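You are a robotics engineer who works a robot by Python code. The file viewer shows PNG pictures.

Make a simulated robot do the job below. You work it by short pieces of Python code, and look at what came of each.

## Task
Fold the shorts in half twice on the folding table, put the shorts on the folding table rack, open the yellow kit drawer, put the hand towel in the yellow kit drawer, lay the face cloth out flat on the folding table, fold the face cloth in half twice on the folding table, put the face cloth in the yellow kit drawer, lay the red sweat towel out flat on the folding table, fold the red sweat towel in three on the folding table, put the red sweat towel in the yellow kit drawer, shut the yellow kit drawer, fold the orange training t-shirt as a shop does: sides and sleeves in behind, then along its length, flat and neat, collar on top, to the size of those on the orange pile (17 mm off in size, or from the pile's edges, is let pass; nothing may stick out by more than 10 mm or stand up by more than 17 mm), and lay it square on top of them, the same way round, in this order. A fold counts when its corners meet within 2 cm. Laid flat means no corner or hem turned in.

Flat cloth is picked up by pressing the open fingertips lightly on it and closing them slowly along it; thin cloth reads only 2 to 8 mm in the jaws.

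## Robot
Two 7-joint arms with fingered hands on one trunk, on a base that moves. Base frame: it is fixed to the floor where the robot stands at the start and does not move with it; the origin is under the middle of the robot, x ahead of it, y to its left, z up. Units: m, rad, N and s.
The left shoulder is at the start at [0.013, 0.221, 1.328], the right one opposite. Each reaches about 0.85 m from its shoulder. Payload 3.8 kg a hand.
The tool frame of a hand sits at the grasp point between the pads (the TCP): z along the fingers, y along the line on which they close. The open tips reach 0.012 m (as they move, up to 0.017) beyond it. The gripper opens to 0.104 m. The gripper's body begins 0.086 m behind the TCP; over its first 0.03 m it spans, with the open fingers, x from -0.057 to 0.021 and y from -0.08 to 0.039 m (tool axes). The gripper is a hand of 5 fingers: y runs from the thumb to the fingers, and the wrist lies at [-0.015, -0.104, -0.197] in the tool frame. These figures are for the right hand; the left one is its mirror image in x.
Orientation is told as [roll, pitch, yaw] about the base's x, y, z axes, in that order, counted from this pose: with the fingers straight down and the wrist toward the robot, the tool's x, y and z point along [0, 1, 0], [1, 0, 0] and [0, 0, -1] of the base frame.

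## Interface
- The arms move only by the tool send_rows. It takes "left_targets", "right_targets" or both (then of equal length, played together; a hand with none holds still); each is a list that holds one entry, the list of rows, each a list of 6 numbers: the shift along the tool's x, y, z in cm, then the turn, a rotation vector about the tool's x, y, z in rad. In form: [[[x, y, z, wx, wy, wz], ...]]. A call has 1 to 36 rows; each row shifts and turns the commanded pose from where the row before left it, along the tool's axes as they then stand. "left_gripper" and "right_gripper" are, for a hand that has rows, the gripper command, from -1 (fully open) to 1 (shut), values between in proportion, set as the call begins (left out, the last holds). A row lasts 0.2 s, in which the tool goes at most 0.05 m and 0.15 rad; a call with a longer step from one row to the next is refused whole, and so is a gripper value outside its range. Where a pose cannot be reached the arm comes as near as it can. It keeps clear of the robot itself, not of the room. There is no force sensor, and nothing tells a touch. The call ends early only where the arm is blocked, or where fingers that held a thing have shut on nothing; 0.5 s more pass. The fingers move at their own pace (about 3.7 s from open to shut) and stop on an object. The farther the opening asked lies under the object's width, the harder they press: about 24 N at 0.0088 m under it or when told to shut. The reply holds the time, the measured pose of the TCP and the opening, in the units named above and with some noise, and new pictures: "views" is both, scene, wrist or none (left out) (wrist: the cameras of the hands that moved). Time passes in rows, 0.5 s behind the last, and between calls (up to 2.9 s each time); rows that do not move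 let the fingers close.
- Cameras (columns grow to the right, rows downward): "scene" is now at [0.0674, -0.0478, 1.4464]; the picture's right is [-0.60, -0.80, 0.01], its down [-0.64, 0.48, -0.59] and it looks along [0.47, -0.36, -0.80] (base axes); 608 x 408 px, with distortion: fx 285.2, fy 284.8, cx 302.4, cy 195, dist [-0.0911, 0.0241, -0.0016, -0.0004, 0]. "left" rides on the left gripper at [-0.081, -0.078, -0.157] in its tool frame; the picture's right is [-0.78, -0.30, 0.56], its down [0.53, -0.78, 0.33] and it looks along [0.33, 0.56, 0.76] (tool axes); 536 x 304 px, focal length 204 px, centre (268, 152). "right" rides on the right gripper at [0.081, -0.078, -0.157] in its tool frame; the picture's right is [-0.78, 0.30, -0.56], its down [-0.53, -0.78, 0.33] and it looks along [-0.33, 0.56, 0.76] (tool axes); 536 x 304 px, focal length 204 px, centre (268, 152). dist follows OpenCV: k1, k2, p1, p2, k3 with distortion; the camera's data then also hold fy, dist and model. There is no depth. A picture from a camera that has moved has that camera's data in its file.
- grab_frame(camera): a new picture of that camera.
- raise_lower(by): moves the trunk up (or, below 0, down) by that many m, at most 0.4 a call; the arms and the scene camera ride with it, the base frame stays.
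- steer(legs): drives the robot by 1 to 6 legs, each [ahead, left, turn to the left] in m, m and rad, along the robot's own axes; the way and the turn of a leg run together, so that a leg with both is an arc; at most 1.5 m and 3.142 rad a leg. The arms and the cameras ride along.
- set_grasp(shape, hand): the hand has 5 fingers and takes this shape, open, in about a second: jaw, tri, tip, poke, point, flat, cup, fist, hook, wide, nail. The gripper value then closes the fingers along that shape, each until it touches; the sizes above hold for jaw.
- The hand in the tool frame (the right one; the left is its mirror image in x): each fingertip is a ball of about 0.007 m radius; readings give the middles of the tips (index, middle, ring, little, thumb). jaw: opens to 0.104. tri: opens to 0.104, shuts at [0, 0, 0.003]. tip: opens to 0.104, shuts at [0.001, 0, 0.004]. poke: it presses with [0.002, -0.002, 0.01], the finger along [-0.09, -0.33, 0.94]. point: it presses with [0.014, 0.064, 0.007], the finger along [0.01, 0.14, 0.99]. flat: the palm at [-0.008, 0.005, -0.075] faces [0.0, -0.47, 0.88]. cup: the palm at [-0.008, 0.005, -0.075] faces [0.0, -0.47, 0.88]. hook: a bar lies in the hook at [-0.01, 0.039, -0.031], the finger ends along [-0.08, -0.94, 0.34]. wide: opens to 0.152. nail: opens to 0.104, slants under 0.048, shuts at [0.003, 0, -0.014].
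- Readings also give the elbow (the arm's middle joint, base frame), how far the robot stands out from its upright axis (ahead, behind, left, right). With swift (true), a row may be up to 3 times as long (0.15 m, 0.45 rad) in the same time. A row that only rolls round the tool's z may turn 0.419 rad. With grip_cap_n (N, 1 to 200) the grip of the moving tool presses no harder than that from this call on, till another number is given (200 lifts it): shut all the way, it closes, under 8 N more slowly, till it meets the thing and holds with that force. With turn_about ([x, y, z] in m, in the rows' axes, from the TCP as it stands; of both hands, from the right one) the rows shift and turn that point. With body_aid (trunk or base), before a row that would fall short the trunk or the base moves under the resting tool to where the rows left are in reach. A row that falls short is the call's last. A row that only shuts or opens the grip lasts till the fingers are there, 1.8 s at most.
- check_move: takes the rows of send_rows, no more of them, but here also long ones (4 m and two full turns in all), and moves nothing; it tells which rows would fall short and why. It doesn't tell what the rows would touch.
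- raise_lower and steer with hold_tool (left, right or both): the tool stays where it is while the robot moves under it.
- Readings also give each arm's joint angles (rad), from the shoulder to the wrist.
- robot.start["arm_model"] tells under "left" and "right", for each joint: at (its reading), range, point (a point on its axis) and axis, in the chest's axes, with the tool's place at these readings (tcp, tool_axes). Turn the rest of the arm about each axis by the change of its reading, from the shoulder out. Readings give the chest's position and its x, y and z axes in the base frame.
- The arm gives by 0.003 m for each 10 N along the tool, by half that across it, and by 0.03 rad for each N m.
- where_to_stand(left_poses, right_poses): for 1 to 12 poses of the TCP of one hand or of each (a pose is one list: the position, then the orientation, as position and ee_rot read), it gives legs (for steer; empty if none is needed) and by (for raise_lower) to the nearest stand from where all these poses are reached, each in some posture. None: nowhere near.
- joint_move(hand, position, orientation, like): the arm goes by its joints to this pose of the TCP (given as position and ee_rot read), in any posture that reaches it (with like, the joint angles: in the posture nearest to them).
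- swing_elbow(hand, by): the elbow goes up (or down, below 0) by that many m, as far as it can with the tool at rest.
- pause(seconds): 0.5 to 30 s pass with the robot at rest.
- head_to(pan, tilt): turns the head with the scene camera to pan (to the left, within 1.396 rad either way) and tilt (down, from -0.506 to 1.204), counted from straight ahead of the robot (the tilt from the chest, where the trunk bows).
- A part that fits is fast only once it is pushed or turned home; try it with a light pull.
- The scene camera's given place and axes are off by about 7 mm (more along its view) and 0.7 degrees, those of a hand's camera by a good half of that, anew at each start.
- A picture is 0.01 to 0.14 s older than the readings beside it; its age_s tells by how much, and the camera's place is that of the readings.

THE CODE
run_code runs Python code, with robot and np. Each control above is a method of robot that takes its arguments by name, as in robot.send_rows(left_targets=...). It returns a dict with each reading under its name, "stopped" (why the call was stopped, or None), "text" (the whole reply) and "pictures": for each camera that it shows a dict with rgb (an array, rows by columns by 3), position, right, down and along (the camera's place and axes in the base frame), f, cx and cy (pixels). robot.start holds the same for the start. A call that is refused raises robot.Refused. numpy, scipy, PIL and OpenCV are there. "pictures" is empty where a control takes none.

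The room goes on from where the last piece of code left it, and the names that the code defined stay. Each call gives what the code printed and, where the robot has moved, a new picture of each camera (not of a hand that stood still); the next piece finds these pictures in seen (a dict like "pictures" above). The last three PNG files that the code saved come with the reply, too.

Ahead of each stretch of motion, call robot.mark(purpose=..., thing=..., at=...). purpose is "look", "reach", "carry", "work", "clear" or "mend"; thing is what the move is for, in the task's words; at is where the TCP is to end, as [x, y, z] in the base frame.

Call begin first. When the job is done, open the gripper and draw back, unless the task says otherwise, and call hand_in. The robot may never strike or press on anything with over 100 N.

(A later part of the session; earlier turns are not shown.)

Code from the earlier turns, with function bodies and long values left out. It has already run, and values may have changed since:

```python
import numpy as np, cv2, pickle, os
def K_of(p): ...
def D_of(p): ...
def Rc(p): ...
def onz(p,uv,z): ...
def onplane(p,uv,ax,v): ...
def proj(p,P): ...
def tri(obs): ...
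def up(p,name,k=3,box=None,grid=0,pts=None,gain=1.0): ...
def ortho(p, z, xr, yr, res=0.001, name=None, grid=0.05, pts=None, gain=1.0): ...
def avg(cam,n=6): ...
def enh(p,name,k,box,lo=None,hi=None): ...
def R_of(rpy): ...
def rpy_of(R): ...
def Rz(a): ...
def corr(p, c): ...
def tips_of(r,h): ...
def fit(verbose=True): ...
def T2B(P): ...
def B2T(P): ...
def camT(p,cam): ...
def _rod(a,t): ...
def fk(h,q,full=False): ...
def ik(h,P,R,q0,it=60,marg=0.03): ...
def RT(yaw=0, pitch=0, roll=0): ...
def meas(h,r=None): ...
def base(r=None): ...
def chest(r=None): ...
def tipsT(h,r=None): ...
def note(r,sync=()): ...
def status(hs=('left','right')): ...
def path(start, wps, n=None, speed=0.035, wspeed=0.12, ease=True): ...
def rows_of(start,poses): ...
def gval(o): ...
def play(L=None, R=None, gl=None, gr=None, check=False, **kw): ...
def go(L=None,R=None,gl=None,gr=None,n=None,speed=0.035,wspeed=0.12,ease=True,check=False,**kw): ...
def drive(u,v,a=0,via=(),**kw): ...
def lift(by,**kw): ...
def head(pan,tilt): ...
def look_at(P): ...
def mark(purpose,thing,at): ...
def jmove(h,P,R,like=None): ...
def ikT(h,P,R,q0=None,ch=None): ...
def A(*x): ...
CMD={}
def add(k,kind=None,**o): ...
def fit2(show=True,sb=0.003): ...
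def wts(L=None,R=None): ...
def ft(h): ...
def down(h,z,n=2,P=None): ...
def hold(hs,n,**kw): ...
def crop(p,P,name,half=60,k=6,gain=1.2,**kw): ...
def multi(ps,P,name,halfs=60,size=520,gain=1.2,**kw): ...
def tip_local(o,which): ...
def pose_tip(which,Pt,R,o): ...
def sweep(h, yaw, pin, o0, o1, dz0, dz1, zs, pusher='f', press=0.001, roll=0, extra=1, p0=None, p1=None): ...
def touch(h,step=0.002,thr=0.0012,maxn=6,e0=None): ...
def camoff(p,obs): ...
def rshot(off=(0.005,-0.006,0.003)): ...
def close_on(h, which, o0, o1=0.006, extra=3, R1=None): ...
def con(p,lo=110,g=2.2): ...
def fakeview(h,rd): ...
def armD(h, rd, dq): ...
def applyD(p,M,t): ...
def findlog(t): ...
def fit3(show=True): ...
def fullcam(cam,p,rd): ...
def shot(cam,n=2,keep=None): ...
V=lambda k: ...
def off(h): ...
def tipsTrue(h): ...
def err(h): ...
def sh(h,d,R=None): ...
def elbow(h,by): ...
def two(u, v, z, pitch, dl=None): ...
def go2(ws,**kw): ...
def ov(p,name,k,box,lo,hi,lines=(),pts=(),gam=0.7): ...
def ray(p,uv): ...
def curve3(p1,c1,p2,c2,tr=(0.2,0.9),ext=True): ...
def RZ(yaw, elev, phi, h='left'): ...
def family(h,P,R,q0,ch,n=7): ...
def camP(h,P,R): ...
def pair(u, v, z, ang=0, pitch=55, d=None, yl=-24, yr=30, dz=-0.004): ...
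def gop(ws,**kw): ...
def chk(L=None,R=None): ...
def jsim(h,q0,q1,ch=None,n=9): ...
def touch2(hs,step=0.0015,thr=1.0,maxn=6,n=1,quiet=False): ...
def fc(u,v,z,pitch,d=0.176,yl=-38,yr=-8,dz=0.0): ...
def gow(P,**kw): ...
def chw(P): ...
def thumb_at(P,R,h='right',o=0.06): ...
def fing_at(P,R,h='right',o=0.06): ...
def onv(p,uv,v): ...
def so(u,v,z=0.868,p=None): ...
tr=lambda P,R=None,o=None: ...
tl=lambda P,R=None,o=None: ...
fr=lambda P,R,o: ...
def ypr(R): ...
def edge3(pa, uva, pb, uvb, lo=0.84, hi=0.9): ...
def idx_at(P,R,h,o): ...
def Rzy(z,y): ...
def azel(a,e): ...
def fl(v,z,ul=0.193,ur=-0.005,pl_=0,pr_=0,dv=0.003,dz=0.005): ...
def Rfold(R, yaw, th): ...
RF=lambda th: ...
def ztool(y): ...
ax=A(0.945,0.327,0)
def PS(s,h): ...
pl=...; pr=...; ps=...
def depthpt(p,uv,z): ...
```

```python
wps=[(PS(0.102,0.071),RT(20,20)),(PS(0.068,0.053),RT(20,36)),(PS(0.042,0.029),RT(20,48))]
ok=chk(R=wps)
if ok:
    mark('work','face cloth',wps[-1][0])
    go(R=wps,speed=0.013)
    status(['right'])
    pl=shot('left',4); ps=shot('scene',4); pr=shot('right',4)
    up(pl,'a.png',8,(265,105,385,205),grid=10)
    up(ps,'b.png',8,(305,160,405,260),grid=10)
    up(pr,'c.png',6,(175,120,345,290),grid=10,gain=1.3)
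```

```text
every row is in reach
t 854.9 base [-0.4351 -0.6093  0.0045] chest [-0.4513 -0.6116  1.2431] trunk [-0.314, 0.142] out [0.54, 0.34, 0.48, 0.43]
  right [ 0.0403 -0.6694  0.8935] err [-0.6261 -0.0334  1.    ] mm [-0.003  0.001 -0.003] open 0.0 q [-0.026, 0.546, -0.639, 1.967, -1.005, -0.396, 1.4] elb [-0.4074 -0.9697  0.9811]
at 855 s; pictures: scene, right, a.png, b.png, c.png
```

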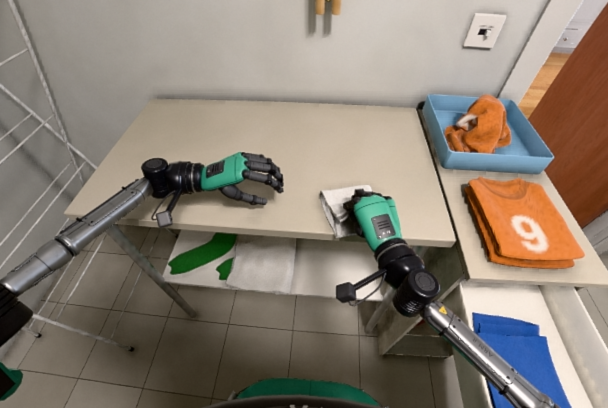

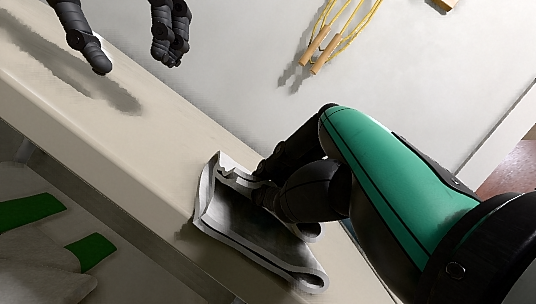

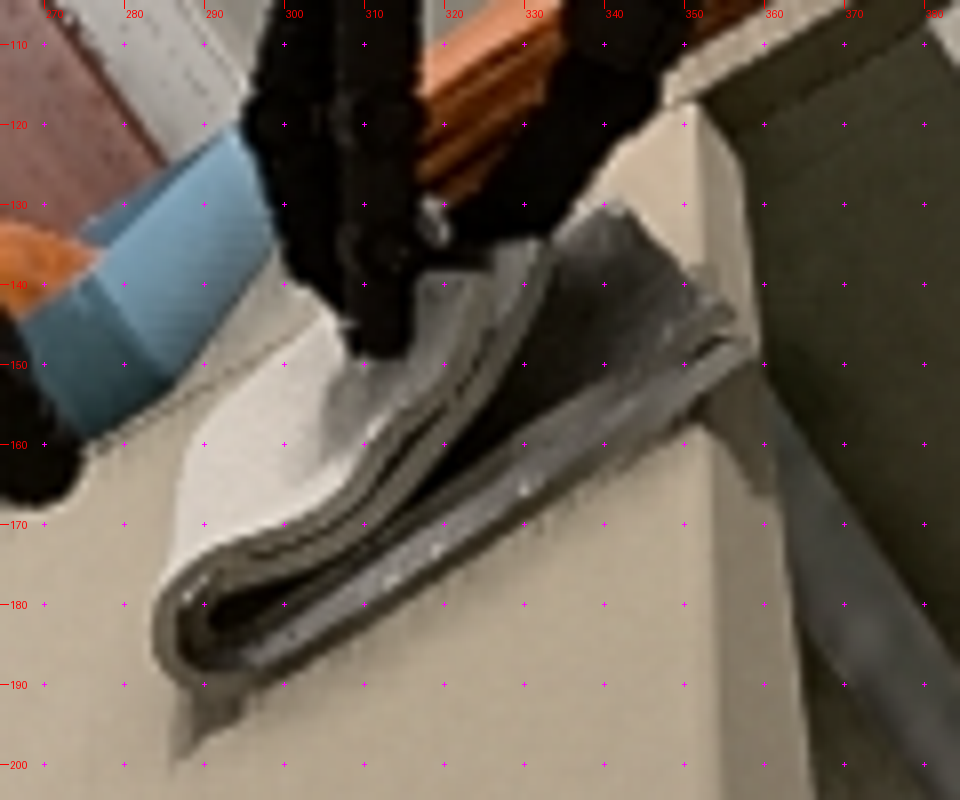

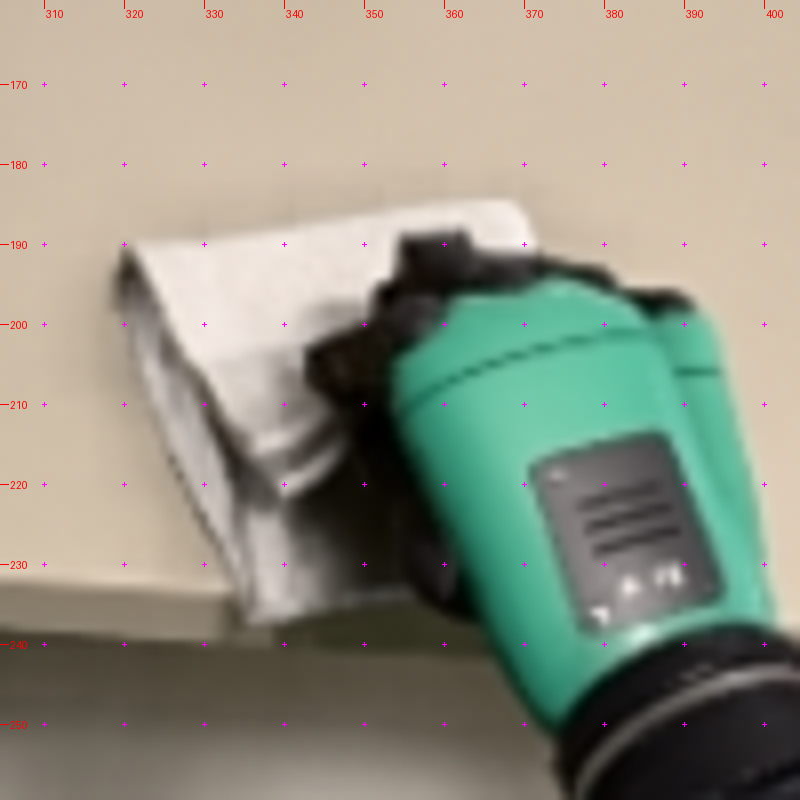

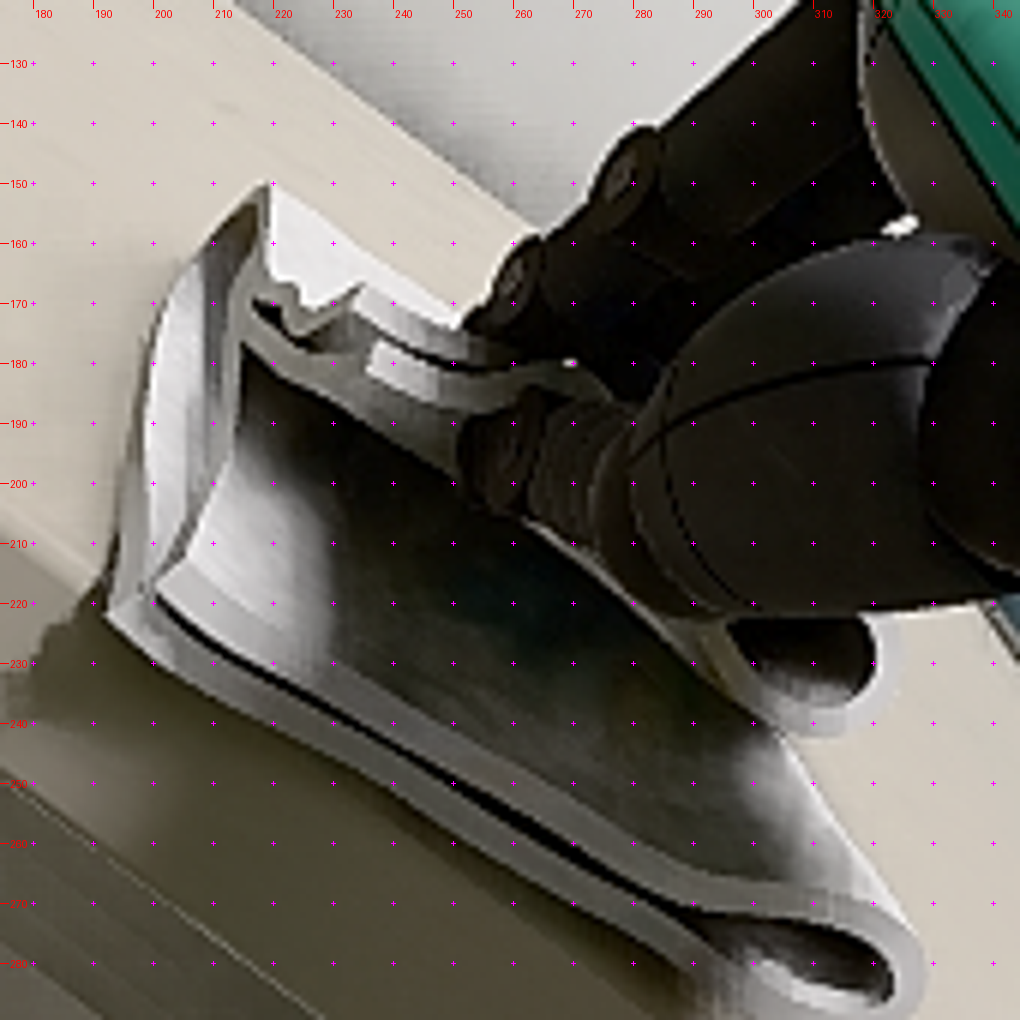

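```python
nrm=A(-0.327,0.945,0)
def onT(p,uv,t):
    a=onz(p,uv,0.86); c=p['position']; d=a-c
    return c+d*(t-c@nrm)/(d@nrm)
def st_(P): return np.round(A(P@ax+0.2222,P@nrm,P[2]),4)
for name,uv in (('inner top',[(ps,(339,220.5)),(pr,(237,181)),(pl,(331.5,135.5))]),('outer top',[(ps,(337,216)),(pr,(234,169)),(pl,(327,135))]),('bottom',[(ps,(335.5,237)),(pr,(193,221)),(pl,(357,148.5))]),('third',[(pr,(201,217)),(pl,(356,144))]),('apex',[(ps,(320,191.5)),(pr,(218,150.5)),(pl,(284.5,180))]),('tube up',[(pr,(323,233)),(pl,(319,131))]),('tube low',[(pr,(327,280)),(pl,(341,130))])):
    P,e=tri(uv); print(name,st_(P),e)
def arclen(uvs,ts):
    Q=np.array([onT(pl,uv,t) for uv,t in zip(uvs,ts)]); return np.linalg.norm(np.diff(Q,axis=0),axis=1).sum(),[st_(q) for q in Q[[0,-1]]]
o=[(285,183),(287,177.5),(292,174),(300,171.3),(307,166.5),(313,159),(319,152.5),(325,143.5),(327.5,135)]
i=[(289,182),(293,177.5),(302,174.5),(310,169),(318,160),(326,151),(330,143.5),(332,135.5)]
print(arclen(o,np.linspace(-0.603,-0.612,len(o))),arclen(i,np.linspace(-0.606,-0.614,len(i))))
b=[(285,183),(287,188),(293,189.5),(310,180),(330,167),(357,148.5)]
print(arclen(b,[-0.603]*6))
```

```text
inner top [ 0.0196 -0.615   0.8964] [array([ 0.7, -0.1]), array([-0.3, -2.2]), array([0.8, 0.6])]
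outer top [ 0.026  -0.611   0.9019] [array([0. , 0.8]), array([ 2., -2.]), array([-0. ,  0.9])]
bottom [ 0.0025 -0.6034  0.8635] [array([0.1, 0.2]), array([ 1. , -1.2]), array([0.4, 0.3])]
third [-0.0002 -0.6054  0.8694] [array([ 0.5, -0.5]), array([0.3, 0.1])]
apex [ 0.1142 -0.6031  0.8843] [array([ 0.6, -0.1]), array([-1.2, -0.4]), array([-0.1, -0.1])]
tube up [ 0.0239 -0.7122  0.8956] [array([ 1.5, -1.7]), array([0.8, 0.7])]
tube low [-0.0102 -0.7106  0.8751] [array([ 0.2, -0.3]), array([0.1, 0.1])]
(np.float64(0.09932489279936707), [array([ 0.1162, -0.603 ,  0.8799]), array([ 0.0245, -0.612 ,  0.9024])]) (np.float64(0.09827481548458937), [array([ 0.1109, -0.606 ,  0.8769]), array([ 0.0195, -0.614 ,  0.8976])])
(np.float64(0.12749653377559086), [array([ 0.1162, -0.603 ,  0.8799]), array([ 0.0026, -0.603 ,  0.8643])])
at 855 s; pictures: none, as the robot has not moved
```

```python
wps=[(PS(0.024,0.027),RT(15,52))]
mark('work','face cloth',wps[-1][0])
go(R=wps,n=5)
status(['right'])
pl=shot('left',4); ps=shot('scene',4); pr=shot('right',4)
up(pl,'a.png',8,(265,105,385,205),grid=10)
up(ps,'b.png',8,(305,160,405,260),grid=10)
up(pr,'c.png',6,(175,120,345,290),grid=10,gain=1.3)
```

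```text
t 856.4 base [-0.4351 -0.6093  0.0045] chest [-0.4515 -0.6116  1.2431] trunk [-0.314, 0.142] out [0.54, 0.34, 0.48, 0.4]
  right [ 0.0236 -0.6751  0.8914] err [-0.3336  0.1058  0.9   ] mm [-0.005 -0.003  0.003] open 0.0 q [-0.175, 0.429, -0.559, 1.969, -1.384, -0.391, 1.614] elb [-0.4482 -0.9403  0.971 ]
at 856 s; pictures: scene, right, a.png, b.png, c.png
```

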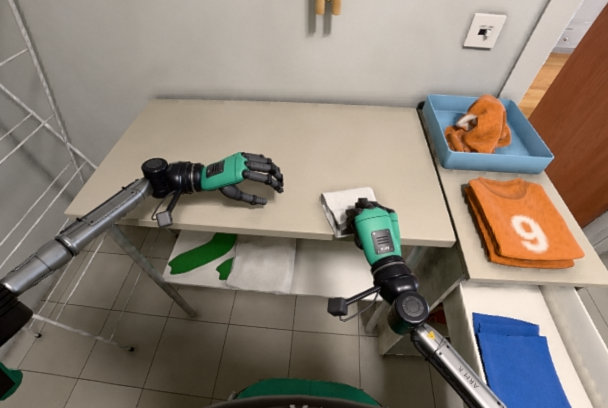

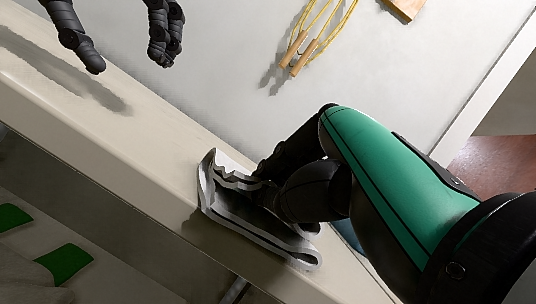

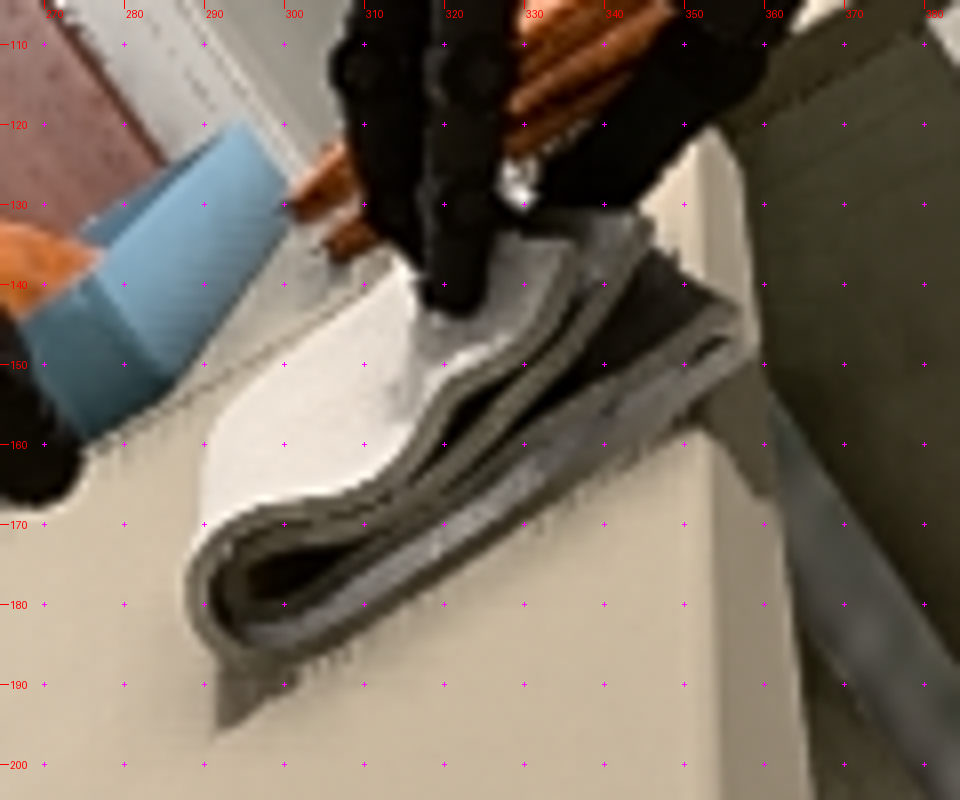

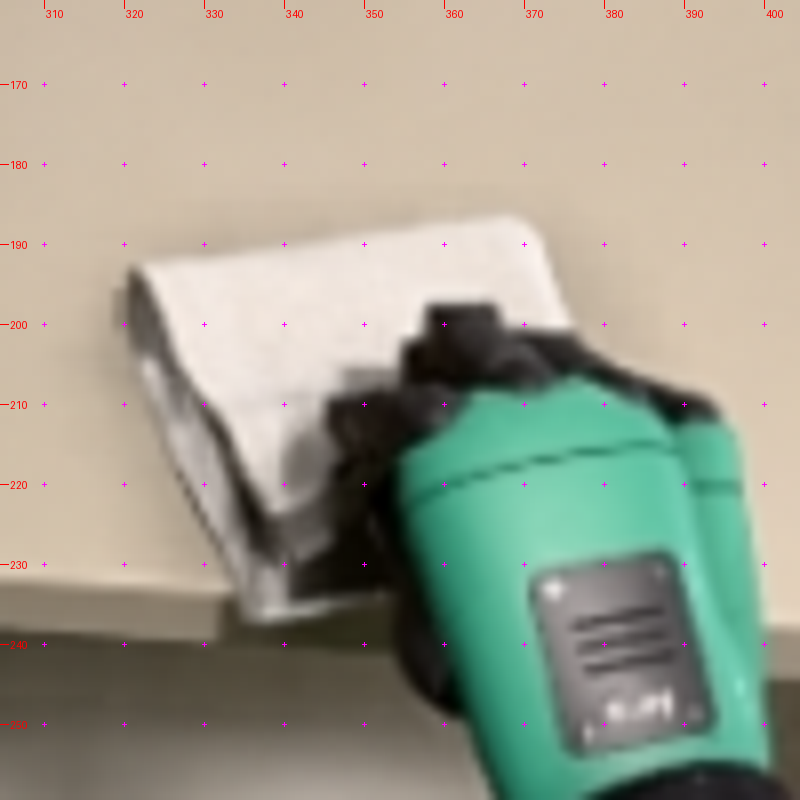

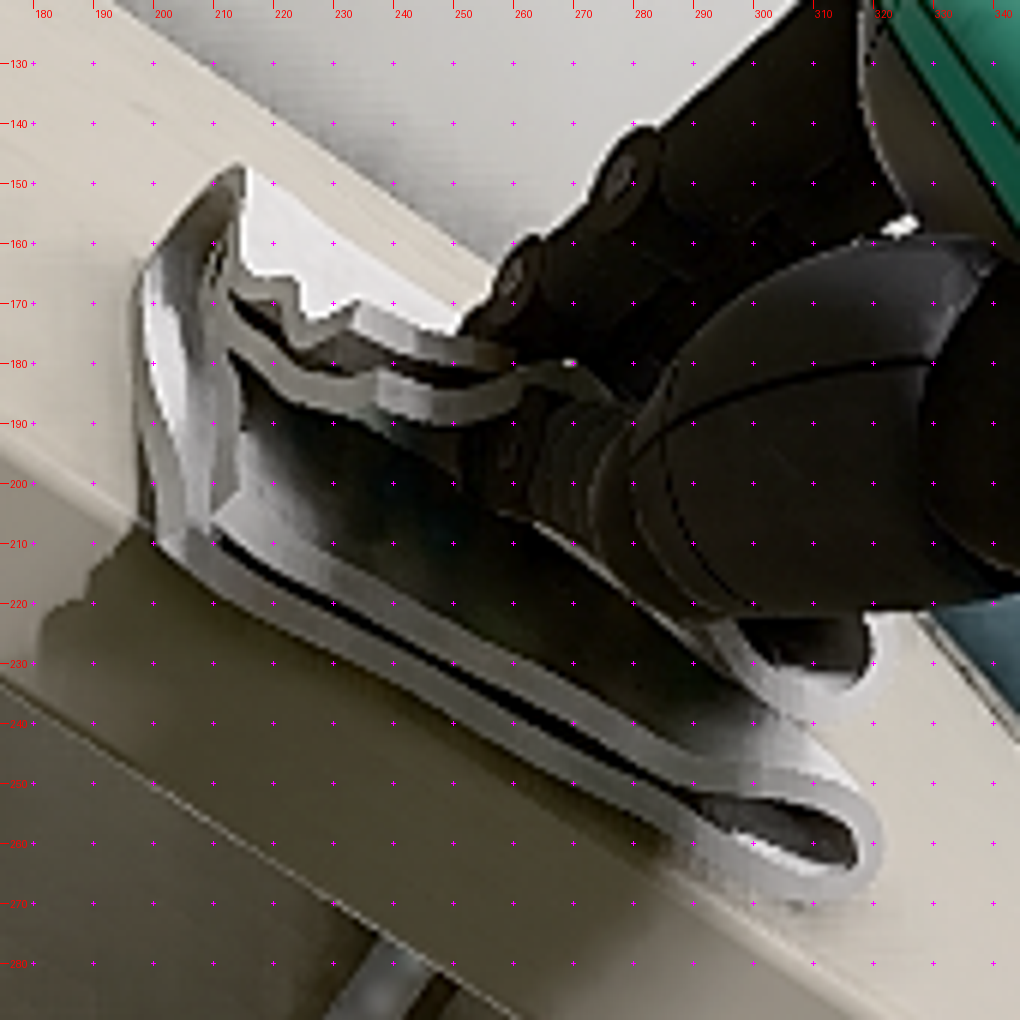

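```python
for name,uv in (('inner top',[(ps,(340,229.5)),(pr,(237.5,184)),(pl,(343.5,134.5))]),('outer top',[(ps,(338,224)),(pr,(233,172)),(pl,(335,135))]),('bottom',[(ps,(335.5,237)),(pr,(200,208)),(pl,(357,148.5))]),('third',[(pr,(209.5,206)),(pl,(356,144))]),('apex',[(ps,(321,193.5)),(pr,(214.5,147.5)),(pl,(288.5,176))]),('tube up',[(pr,(322,230)),(pl,(329.5,127))])):
    P,e=tri(uv); print(name,st_(P),e)
print('tube low',st_(onz(pr,(321,260),0.872)),st_(onz(pr,(321,260),0.875)))
o=[(289.5,179),(291,173),(296,170),(303,168.3),(310,166),(316,160),(320,153),(326,149.5),(332,143.5),(335.5,135)]
i=[(293.5,179),(295,174),(303,172),(312,169),(320,163),(328,154),(336,146),(341,139),(344,134)]
print(arclen(o,np.linspace(-0.603,-0.612,len(o))),arclen(i,np.linspace(-0.606,-0.614,len(i))))
print(tipsTrue('right'))
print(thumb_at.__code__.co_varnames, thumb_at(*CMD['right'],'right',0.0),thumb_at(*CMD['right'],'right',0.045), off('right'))
```

```text
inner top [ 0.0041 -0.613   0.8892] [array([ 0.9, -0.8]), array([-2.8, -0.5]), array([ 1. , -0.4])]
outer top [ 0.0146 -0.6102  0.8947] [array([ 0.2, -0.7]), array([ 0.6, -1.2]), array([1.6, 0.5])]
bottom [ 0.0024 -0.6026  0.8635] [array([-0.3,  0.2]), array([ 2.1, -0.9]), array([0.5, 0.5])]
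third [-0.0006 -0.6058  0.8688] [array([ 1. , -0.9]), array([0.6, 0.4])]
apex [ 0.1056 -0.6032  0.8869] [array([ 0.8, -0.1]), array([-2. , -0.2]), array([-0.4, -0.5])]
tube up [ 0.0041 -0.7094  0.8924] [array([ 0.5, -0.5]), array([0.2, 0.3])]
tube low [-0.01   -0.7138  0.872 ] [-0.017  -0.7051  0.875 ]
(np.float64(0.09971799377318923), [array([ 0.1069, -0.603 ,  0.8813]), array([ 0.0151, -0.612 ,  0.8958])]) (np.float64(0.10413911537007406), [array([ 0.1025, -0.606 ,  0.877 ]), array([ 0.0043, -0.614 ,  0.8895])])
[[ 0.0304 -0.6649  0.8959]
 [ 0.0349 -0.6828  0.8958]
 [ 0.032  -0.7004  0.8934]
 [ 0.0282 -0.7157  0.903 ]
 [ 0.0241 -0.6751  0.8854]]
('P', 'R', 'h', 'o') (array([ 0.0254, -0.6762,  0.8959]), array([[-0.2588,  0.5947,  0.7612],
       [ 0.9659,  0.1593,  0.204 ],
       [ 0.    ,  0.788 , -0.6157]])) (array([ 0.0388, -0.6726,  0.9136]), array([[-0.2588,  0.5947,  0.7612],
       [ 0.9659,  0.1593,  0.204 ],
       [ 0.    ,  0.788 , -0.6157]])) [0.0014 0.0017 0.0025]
at 856 s; pictures: none, as the robot has not moved
```

```python
T0=tipsTrue('right')[4]
print(thumb_at(T0,CMD['right'][1],'right',0.0)[0]-CMD['right'][0])
d0=CMD['right'][0]-thumb_at(T0,CMD['right'][1],'right',0.0)[0]
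rows=[]
os_=[0.002,0.007,0.013,0.019,0.025,0.031,0.036,0.04,0.04]
for k,o in enumerate(os_):
    fr=(k+1)/len(os_)
    R_=RT(15,52-10*fr)
    Pk,_=thumb_at(T0+A(0,0,-0.003*fr),R_,'right',o)
    rows.append((Pk+d0*(1-fr),R_))
Pe,Re=rows[-1]
a15=A(np.cos(np.radians(15)),np.sin(np.radians(15)),0)
rows+=path((Pe,Re),[(Pe-0.024*a15+A(0,0,0.0),Re),(Pe-0.05*a15+A(0,0,0.004),RT(14,46))],n=9)
mark('clear','face cloth',rows[-1][0])
play(R=rows,gr=gval(0.04))
status(['right']); print(tipsTrue('right'))
pl=shot('left',4); ps=shot('scene',4); pr=shot('right',4)
up(pl,'a.png',8,(265,105,385,205),grid=10)
up(ps,'b.png',8,(305,160,405,260),grid=10)
up(pr,'c.png',6,(165,100,335,270),grid=10,gain=1.3)
```

```text
[ 0.0016 -0.0009  0.0003]
t 860.2 base [-0.4351 -0.6093  0.0045] chest [-0.4513 -0.6116  1.2431] trunk [-0.314, 0.142] out [0.54, 0.34, 0.48, 0.43]
  right [-0.008  -0.6846  0.9058] err [-0.881   0.2422  1.2964] mm [-0.003 -0.002 -0.003] open 0.0406 q [-0.222, 0.545, -0.592, 2.152, -1.016, -0.536, 1.299] elb [-0.4572 -0.9702  0.986 ]
[[ 0.0132 -0.6726  0.9263]
 [ 0.0169 -0.6885  0.9249]
 [ 0.0175 -0.7049  0.9272]
 [ 0.0155 -0.7217  0.9379]
 [-0.024  -0.6865  0.886 ]]
at 860 s; pictures: scene, right, a.png, b.png, c.png
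```

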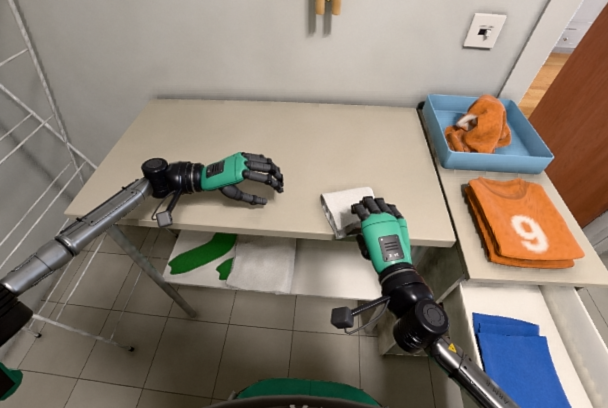

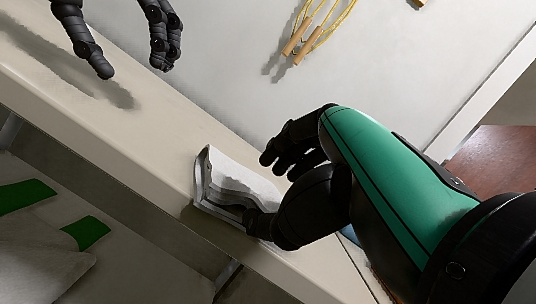

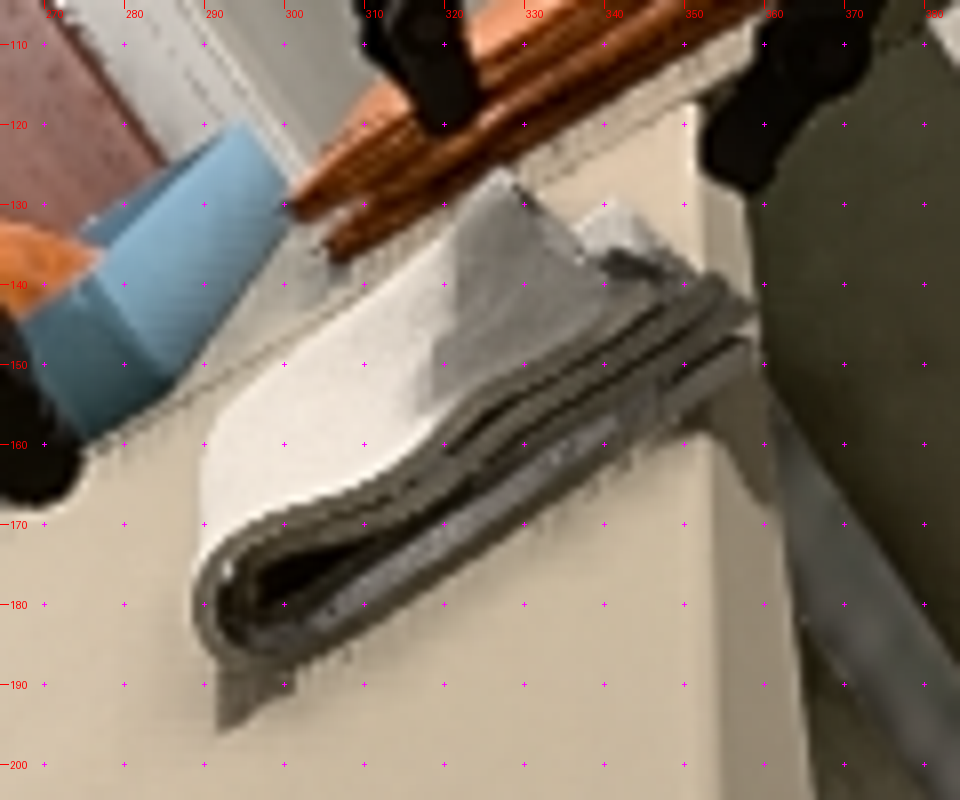

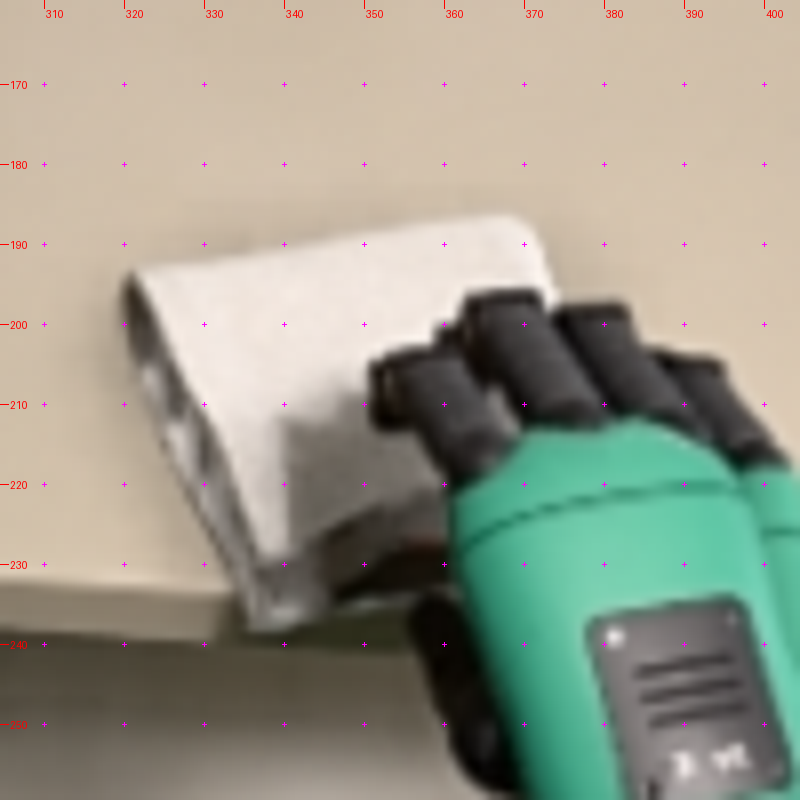

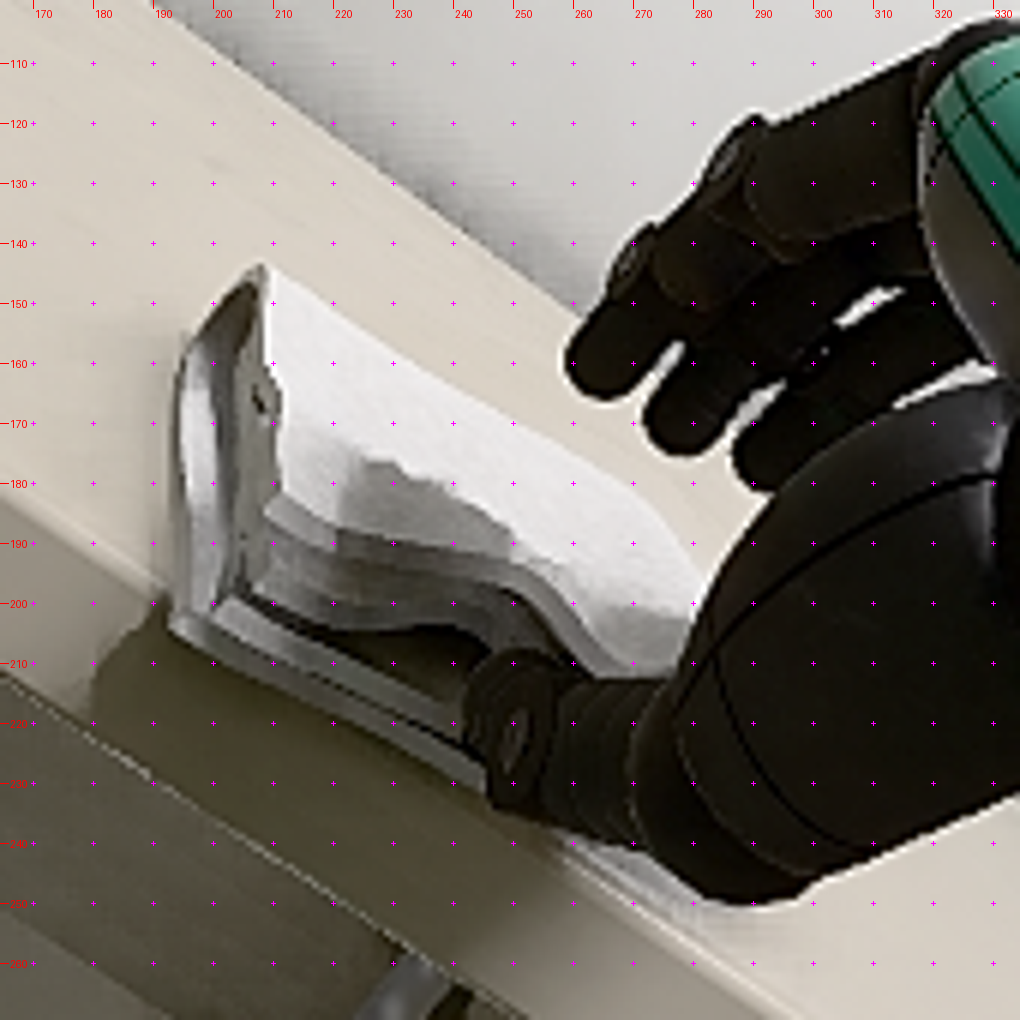

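```python
pl=shot('left',8); ps=shot('scene',8); pr=shot('right',8)
up(pl,'a.png',16,(315,115,375,165),grid=5,gain=1.4)
up(ps,'b.png',16,(320,205,370,245),grid=5,gain=1.3)
up(pr,'c.png',14,(185,165,255,225),grid=5,gain=1.3)
```

```text
at 860 s; pictures: a.png, b.png, c.png
```

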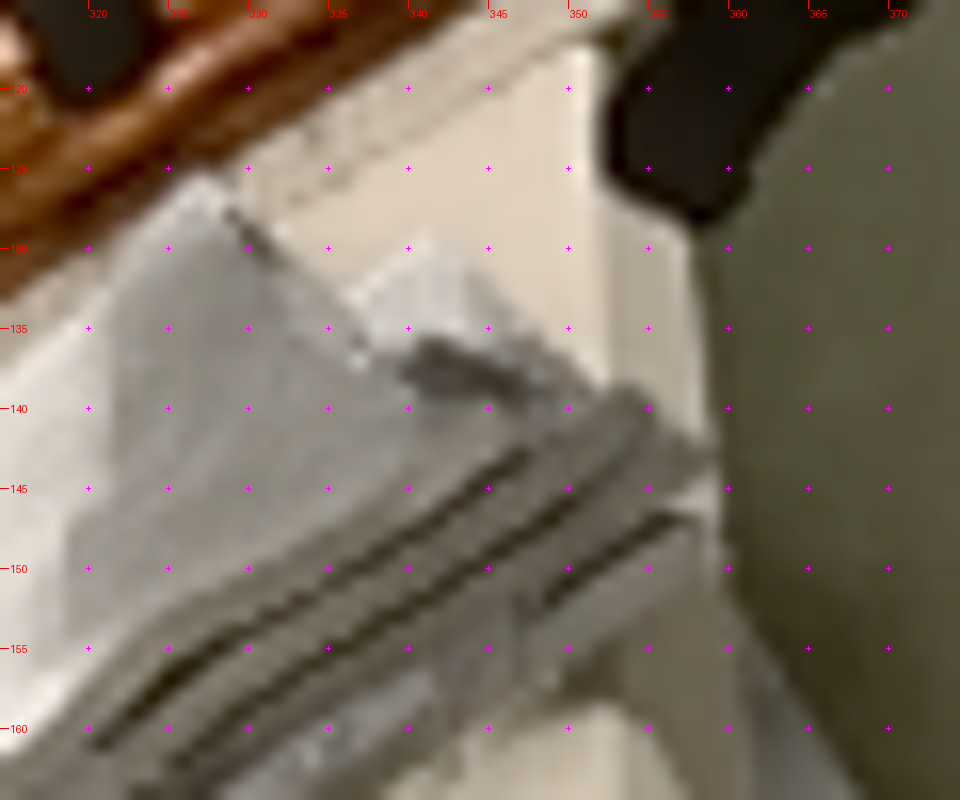

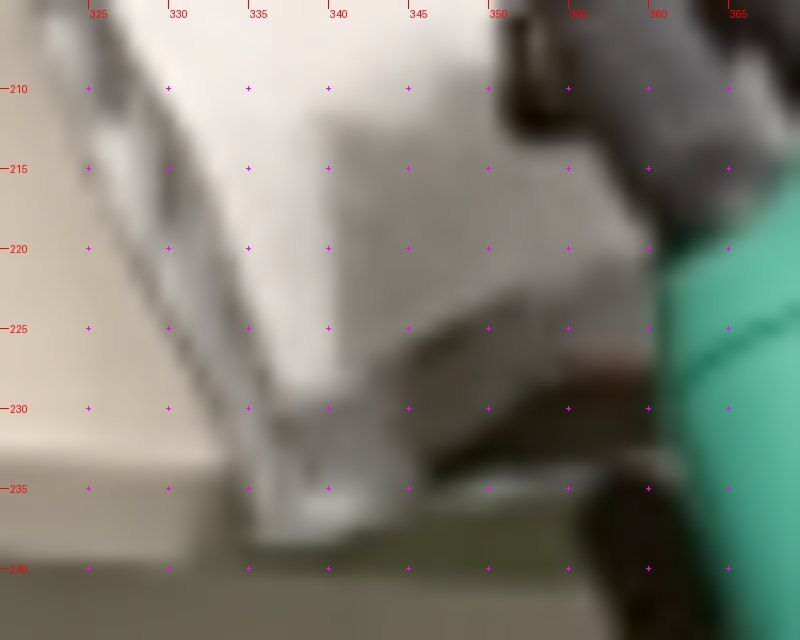

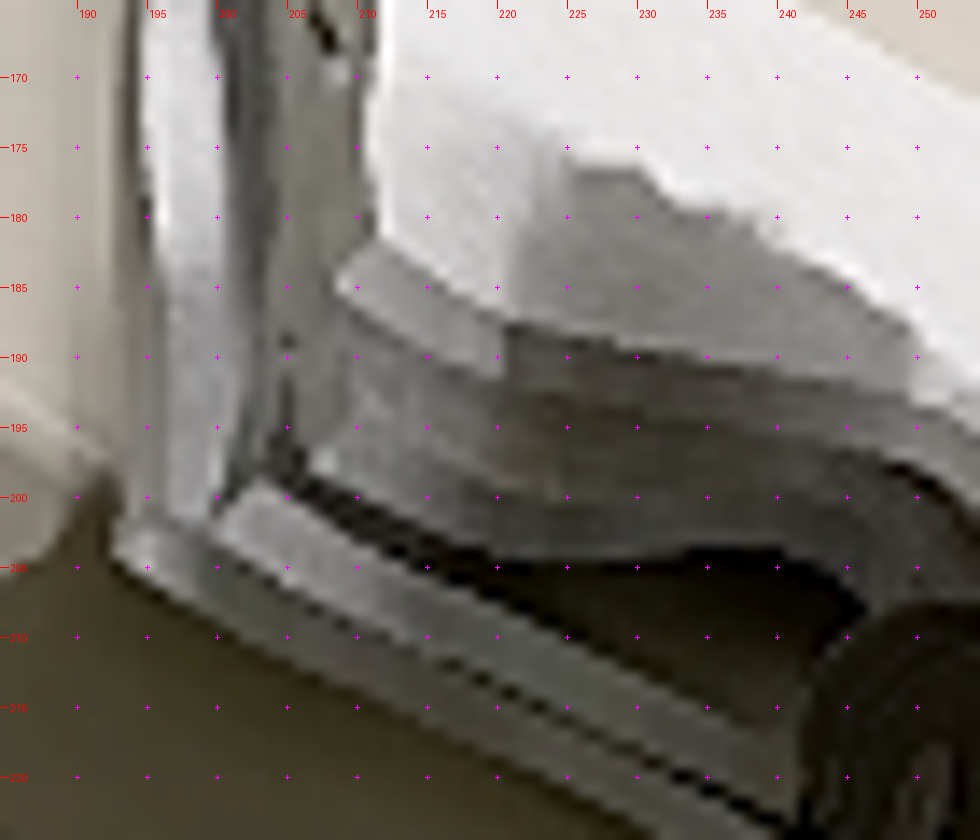

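```python
C={}
for name,uv in (('top',[(ps,(337.7,230)),(pr,(210,183.3)),(pl,(347,141))]),('second',[(pr,(207.5,195.5)),(pl,(354.5,140))]),('third',[(pr,(201.3,200.5)),(pl,(358,143.3))]),('bottom',[(ps,(335.7,237.7)),(pr,(193.3,202.7)),(pl,(358,149))])):
    P,e=tri(uv); C[name]=P; print(name,st_(P),e)
for a in C:
    print(a,[ (b,round(1000*np.linalg.norm(C[a]-C[b])),round(1000*np.linalg.norm((C[a]-C[b])[:2]))) for b in C if b>a])
print('tube up',st_(onT(pl,(327.5,125.5),-0.70)),st_(onT(pl,(327.5,125.5),-0.67)),'tube low',st_(onT(pl,(342,130.5),-0.707)))
```

```text
top [ 0.0077 -0.6076  0.8808] [array([-0.3,  0.1]), array([0.1, 0.6]), array([-0.4, -0.2])]
second [-0.0022 -0.6089  0.8748] [array([ 0.1, -0.1]), array([0.1, 0. ])]
third [-0.0032 -0.6067  0.8687] [array([ 0.1, -0.1]), array([0.1, 0. ])]
bottom [ 0.0015 -0.6037  0.862 ] [array([0.1, 0.2]), array([ 0.7, -0.9]), array([0.4, 0.3])]
top []
second [('top', 12, 10), ('third', 7, 2)]
third [('top', 16, 11)]
bottom [('top', 20, 7), ('second', 14, 6), ('third', 9, 6)]
tube up [ 0.0067 -0.7     0.8993] [ 0.0102 -0.67    0.9043] tube low [-0.0107 -0.707   0.8744]
at 860 s; pictures: none, as the robot has not moved
```

```python
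def ST2(s,t,z): return (s-0.2222)*ax+t*nrm+A(0,0,z)
Rp=RT(15,30); o=0.055
I0=ST2(0.036,-0.640,0.8835)
p1=idx_at(I0+A(-0.004,0,0.022),Rp,'right',o); p2=idx_at(I0,Rp,'right',o)
print(I0,p1[0],p2[0])
mark('reach','face cloth',p2[0])
go(R=[p1,p2],gr=gval(o),speed=0.012,wspeed=0.08)
print(err('right'),tipsTrue('right'))
pl=shot('left',4); pr=shot('right',4)
up(pl,'a.png',8,(265,105,385,205),grid=10,gain=1.3)
up(pr,'c.png',5,(165,100,365,290),grid=10,gain=1.3)
```

```text
[ 0.0333 -0.6657  0.8835] [-0.0004 -0.6811  0.8899] [ 0.0036 -0.6811  0.8679]
[-0.5 -0.2  1. ] [[ 0.0338 -0.6669  0.8851]
 [ 0.0382 -0.6833  0.8853]
 [ 0.0407 -0.6982  0.8894]
 [ 0.0407 -0.7139  0.9   ]
 [-0.0233 -0.6879  0.8503]]
at 862 s; pictures: scene, right, a.png, c.png
```

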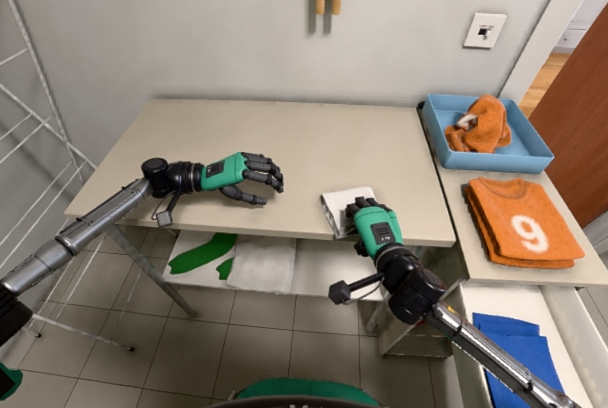

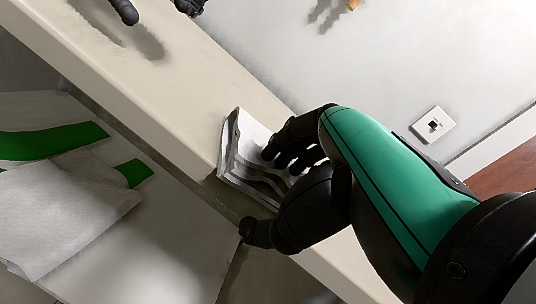

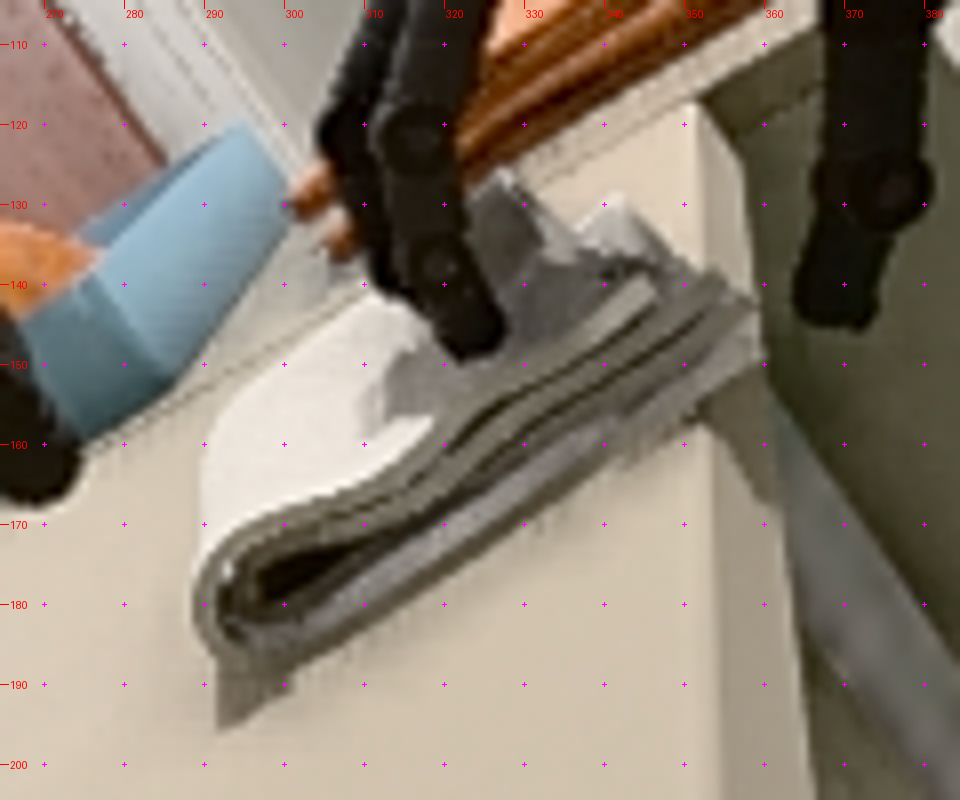

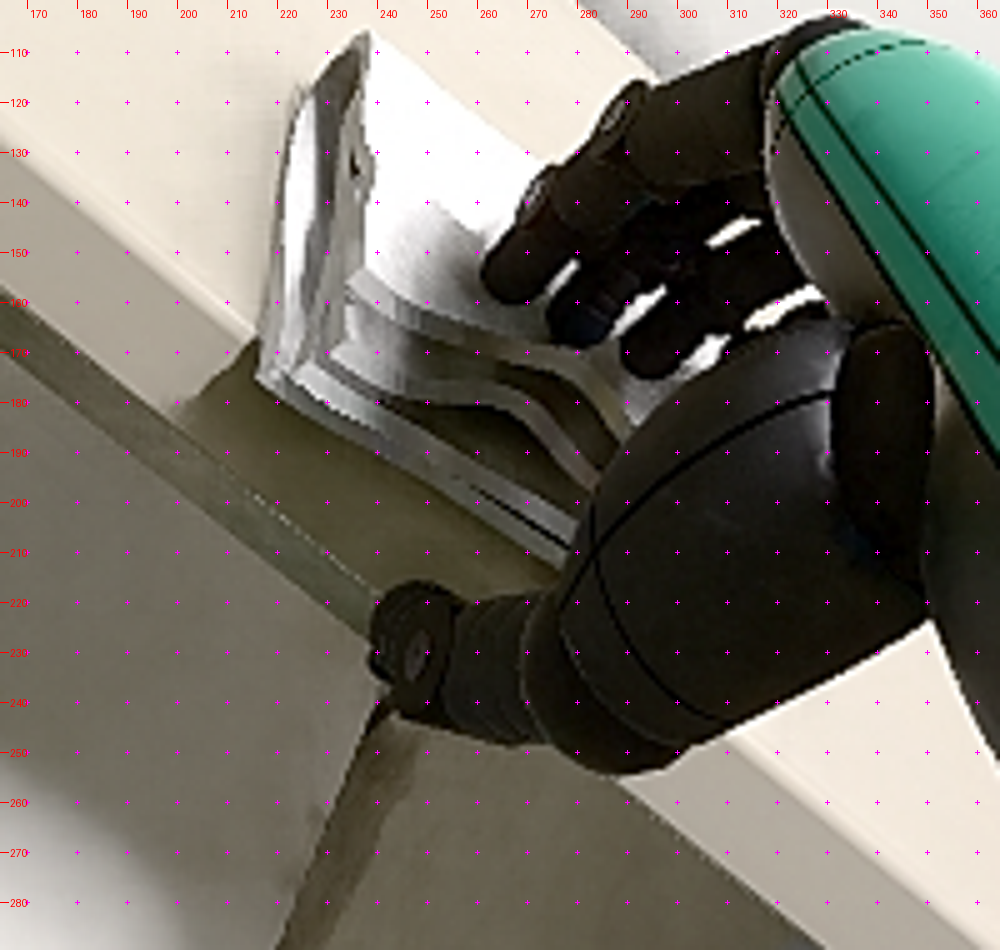

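```python
I1=I0+A(0,0,-0.0045)
I2=I1+A(-0.0155,-0.001,0)
R2=RT(6,30)
rows=path(CMD['right'],[idx_at(I1,Rp,'right',o)],n=2)
rows+=path(rows[-1],[idx_at(I2,R2,'right',o)],n=6)
mark('work','face cloth',rows[-1][0])
play(R=rows)
print(err('right'),tipsTrue('right'))
pl=shot('left',4); pr=shot('right',4); ps=shot('scene',4)
up(pl,'a.png',8,(265,105,385,205),grid=10,gain=1.3)
up(ps,'b.png',8,(305,160,405,260),grid=10)
up(pr,'c.png',5,(165,100,365,290),grid=10,gain=1.3)
```

```text
[-0.3  0.5  0.8] [[ 0.0183 -0.6666  0.881 ]
 [ 0.02   -0.6835  0.8811]
 [ 0.02   -0.6986  0.8851]
 [ 0.0175 -0.7142  0.8956]
 [-0.0413 -0.678   0.8458]]
at 864 s; pictures: scene, right, a.png, b.png, c.png
```

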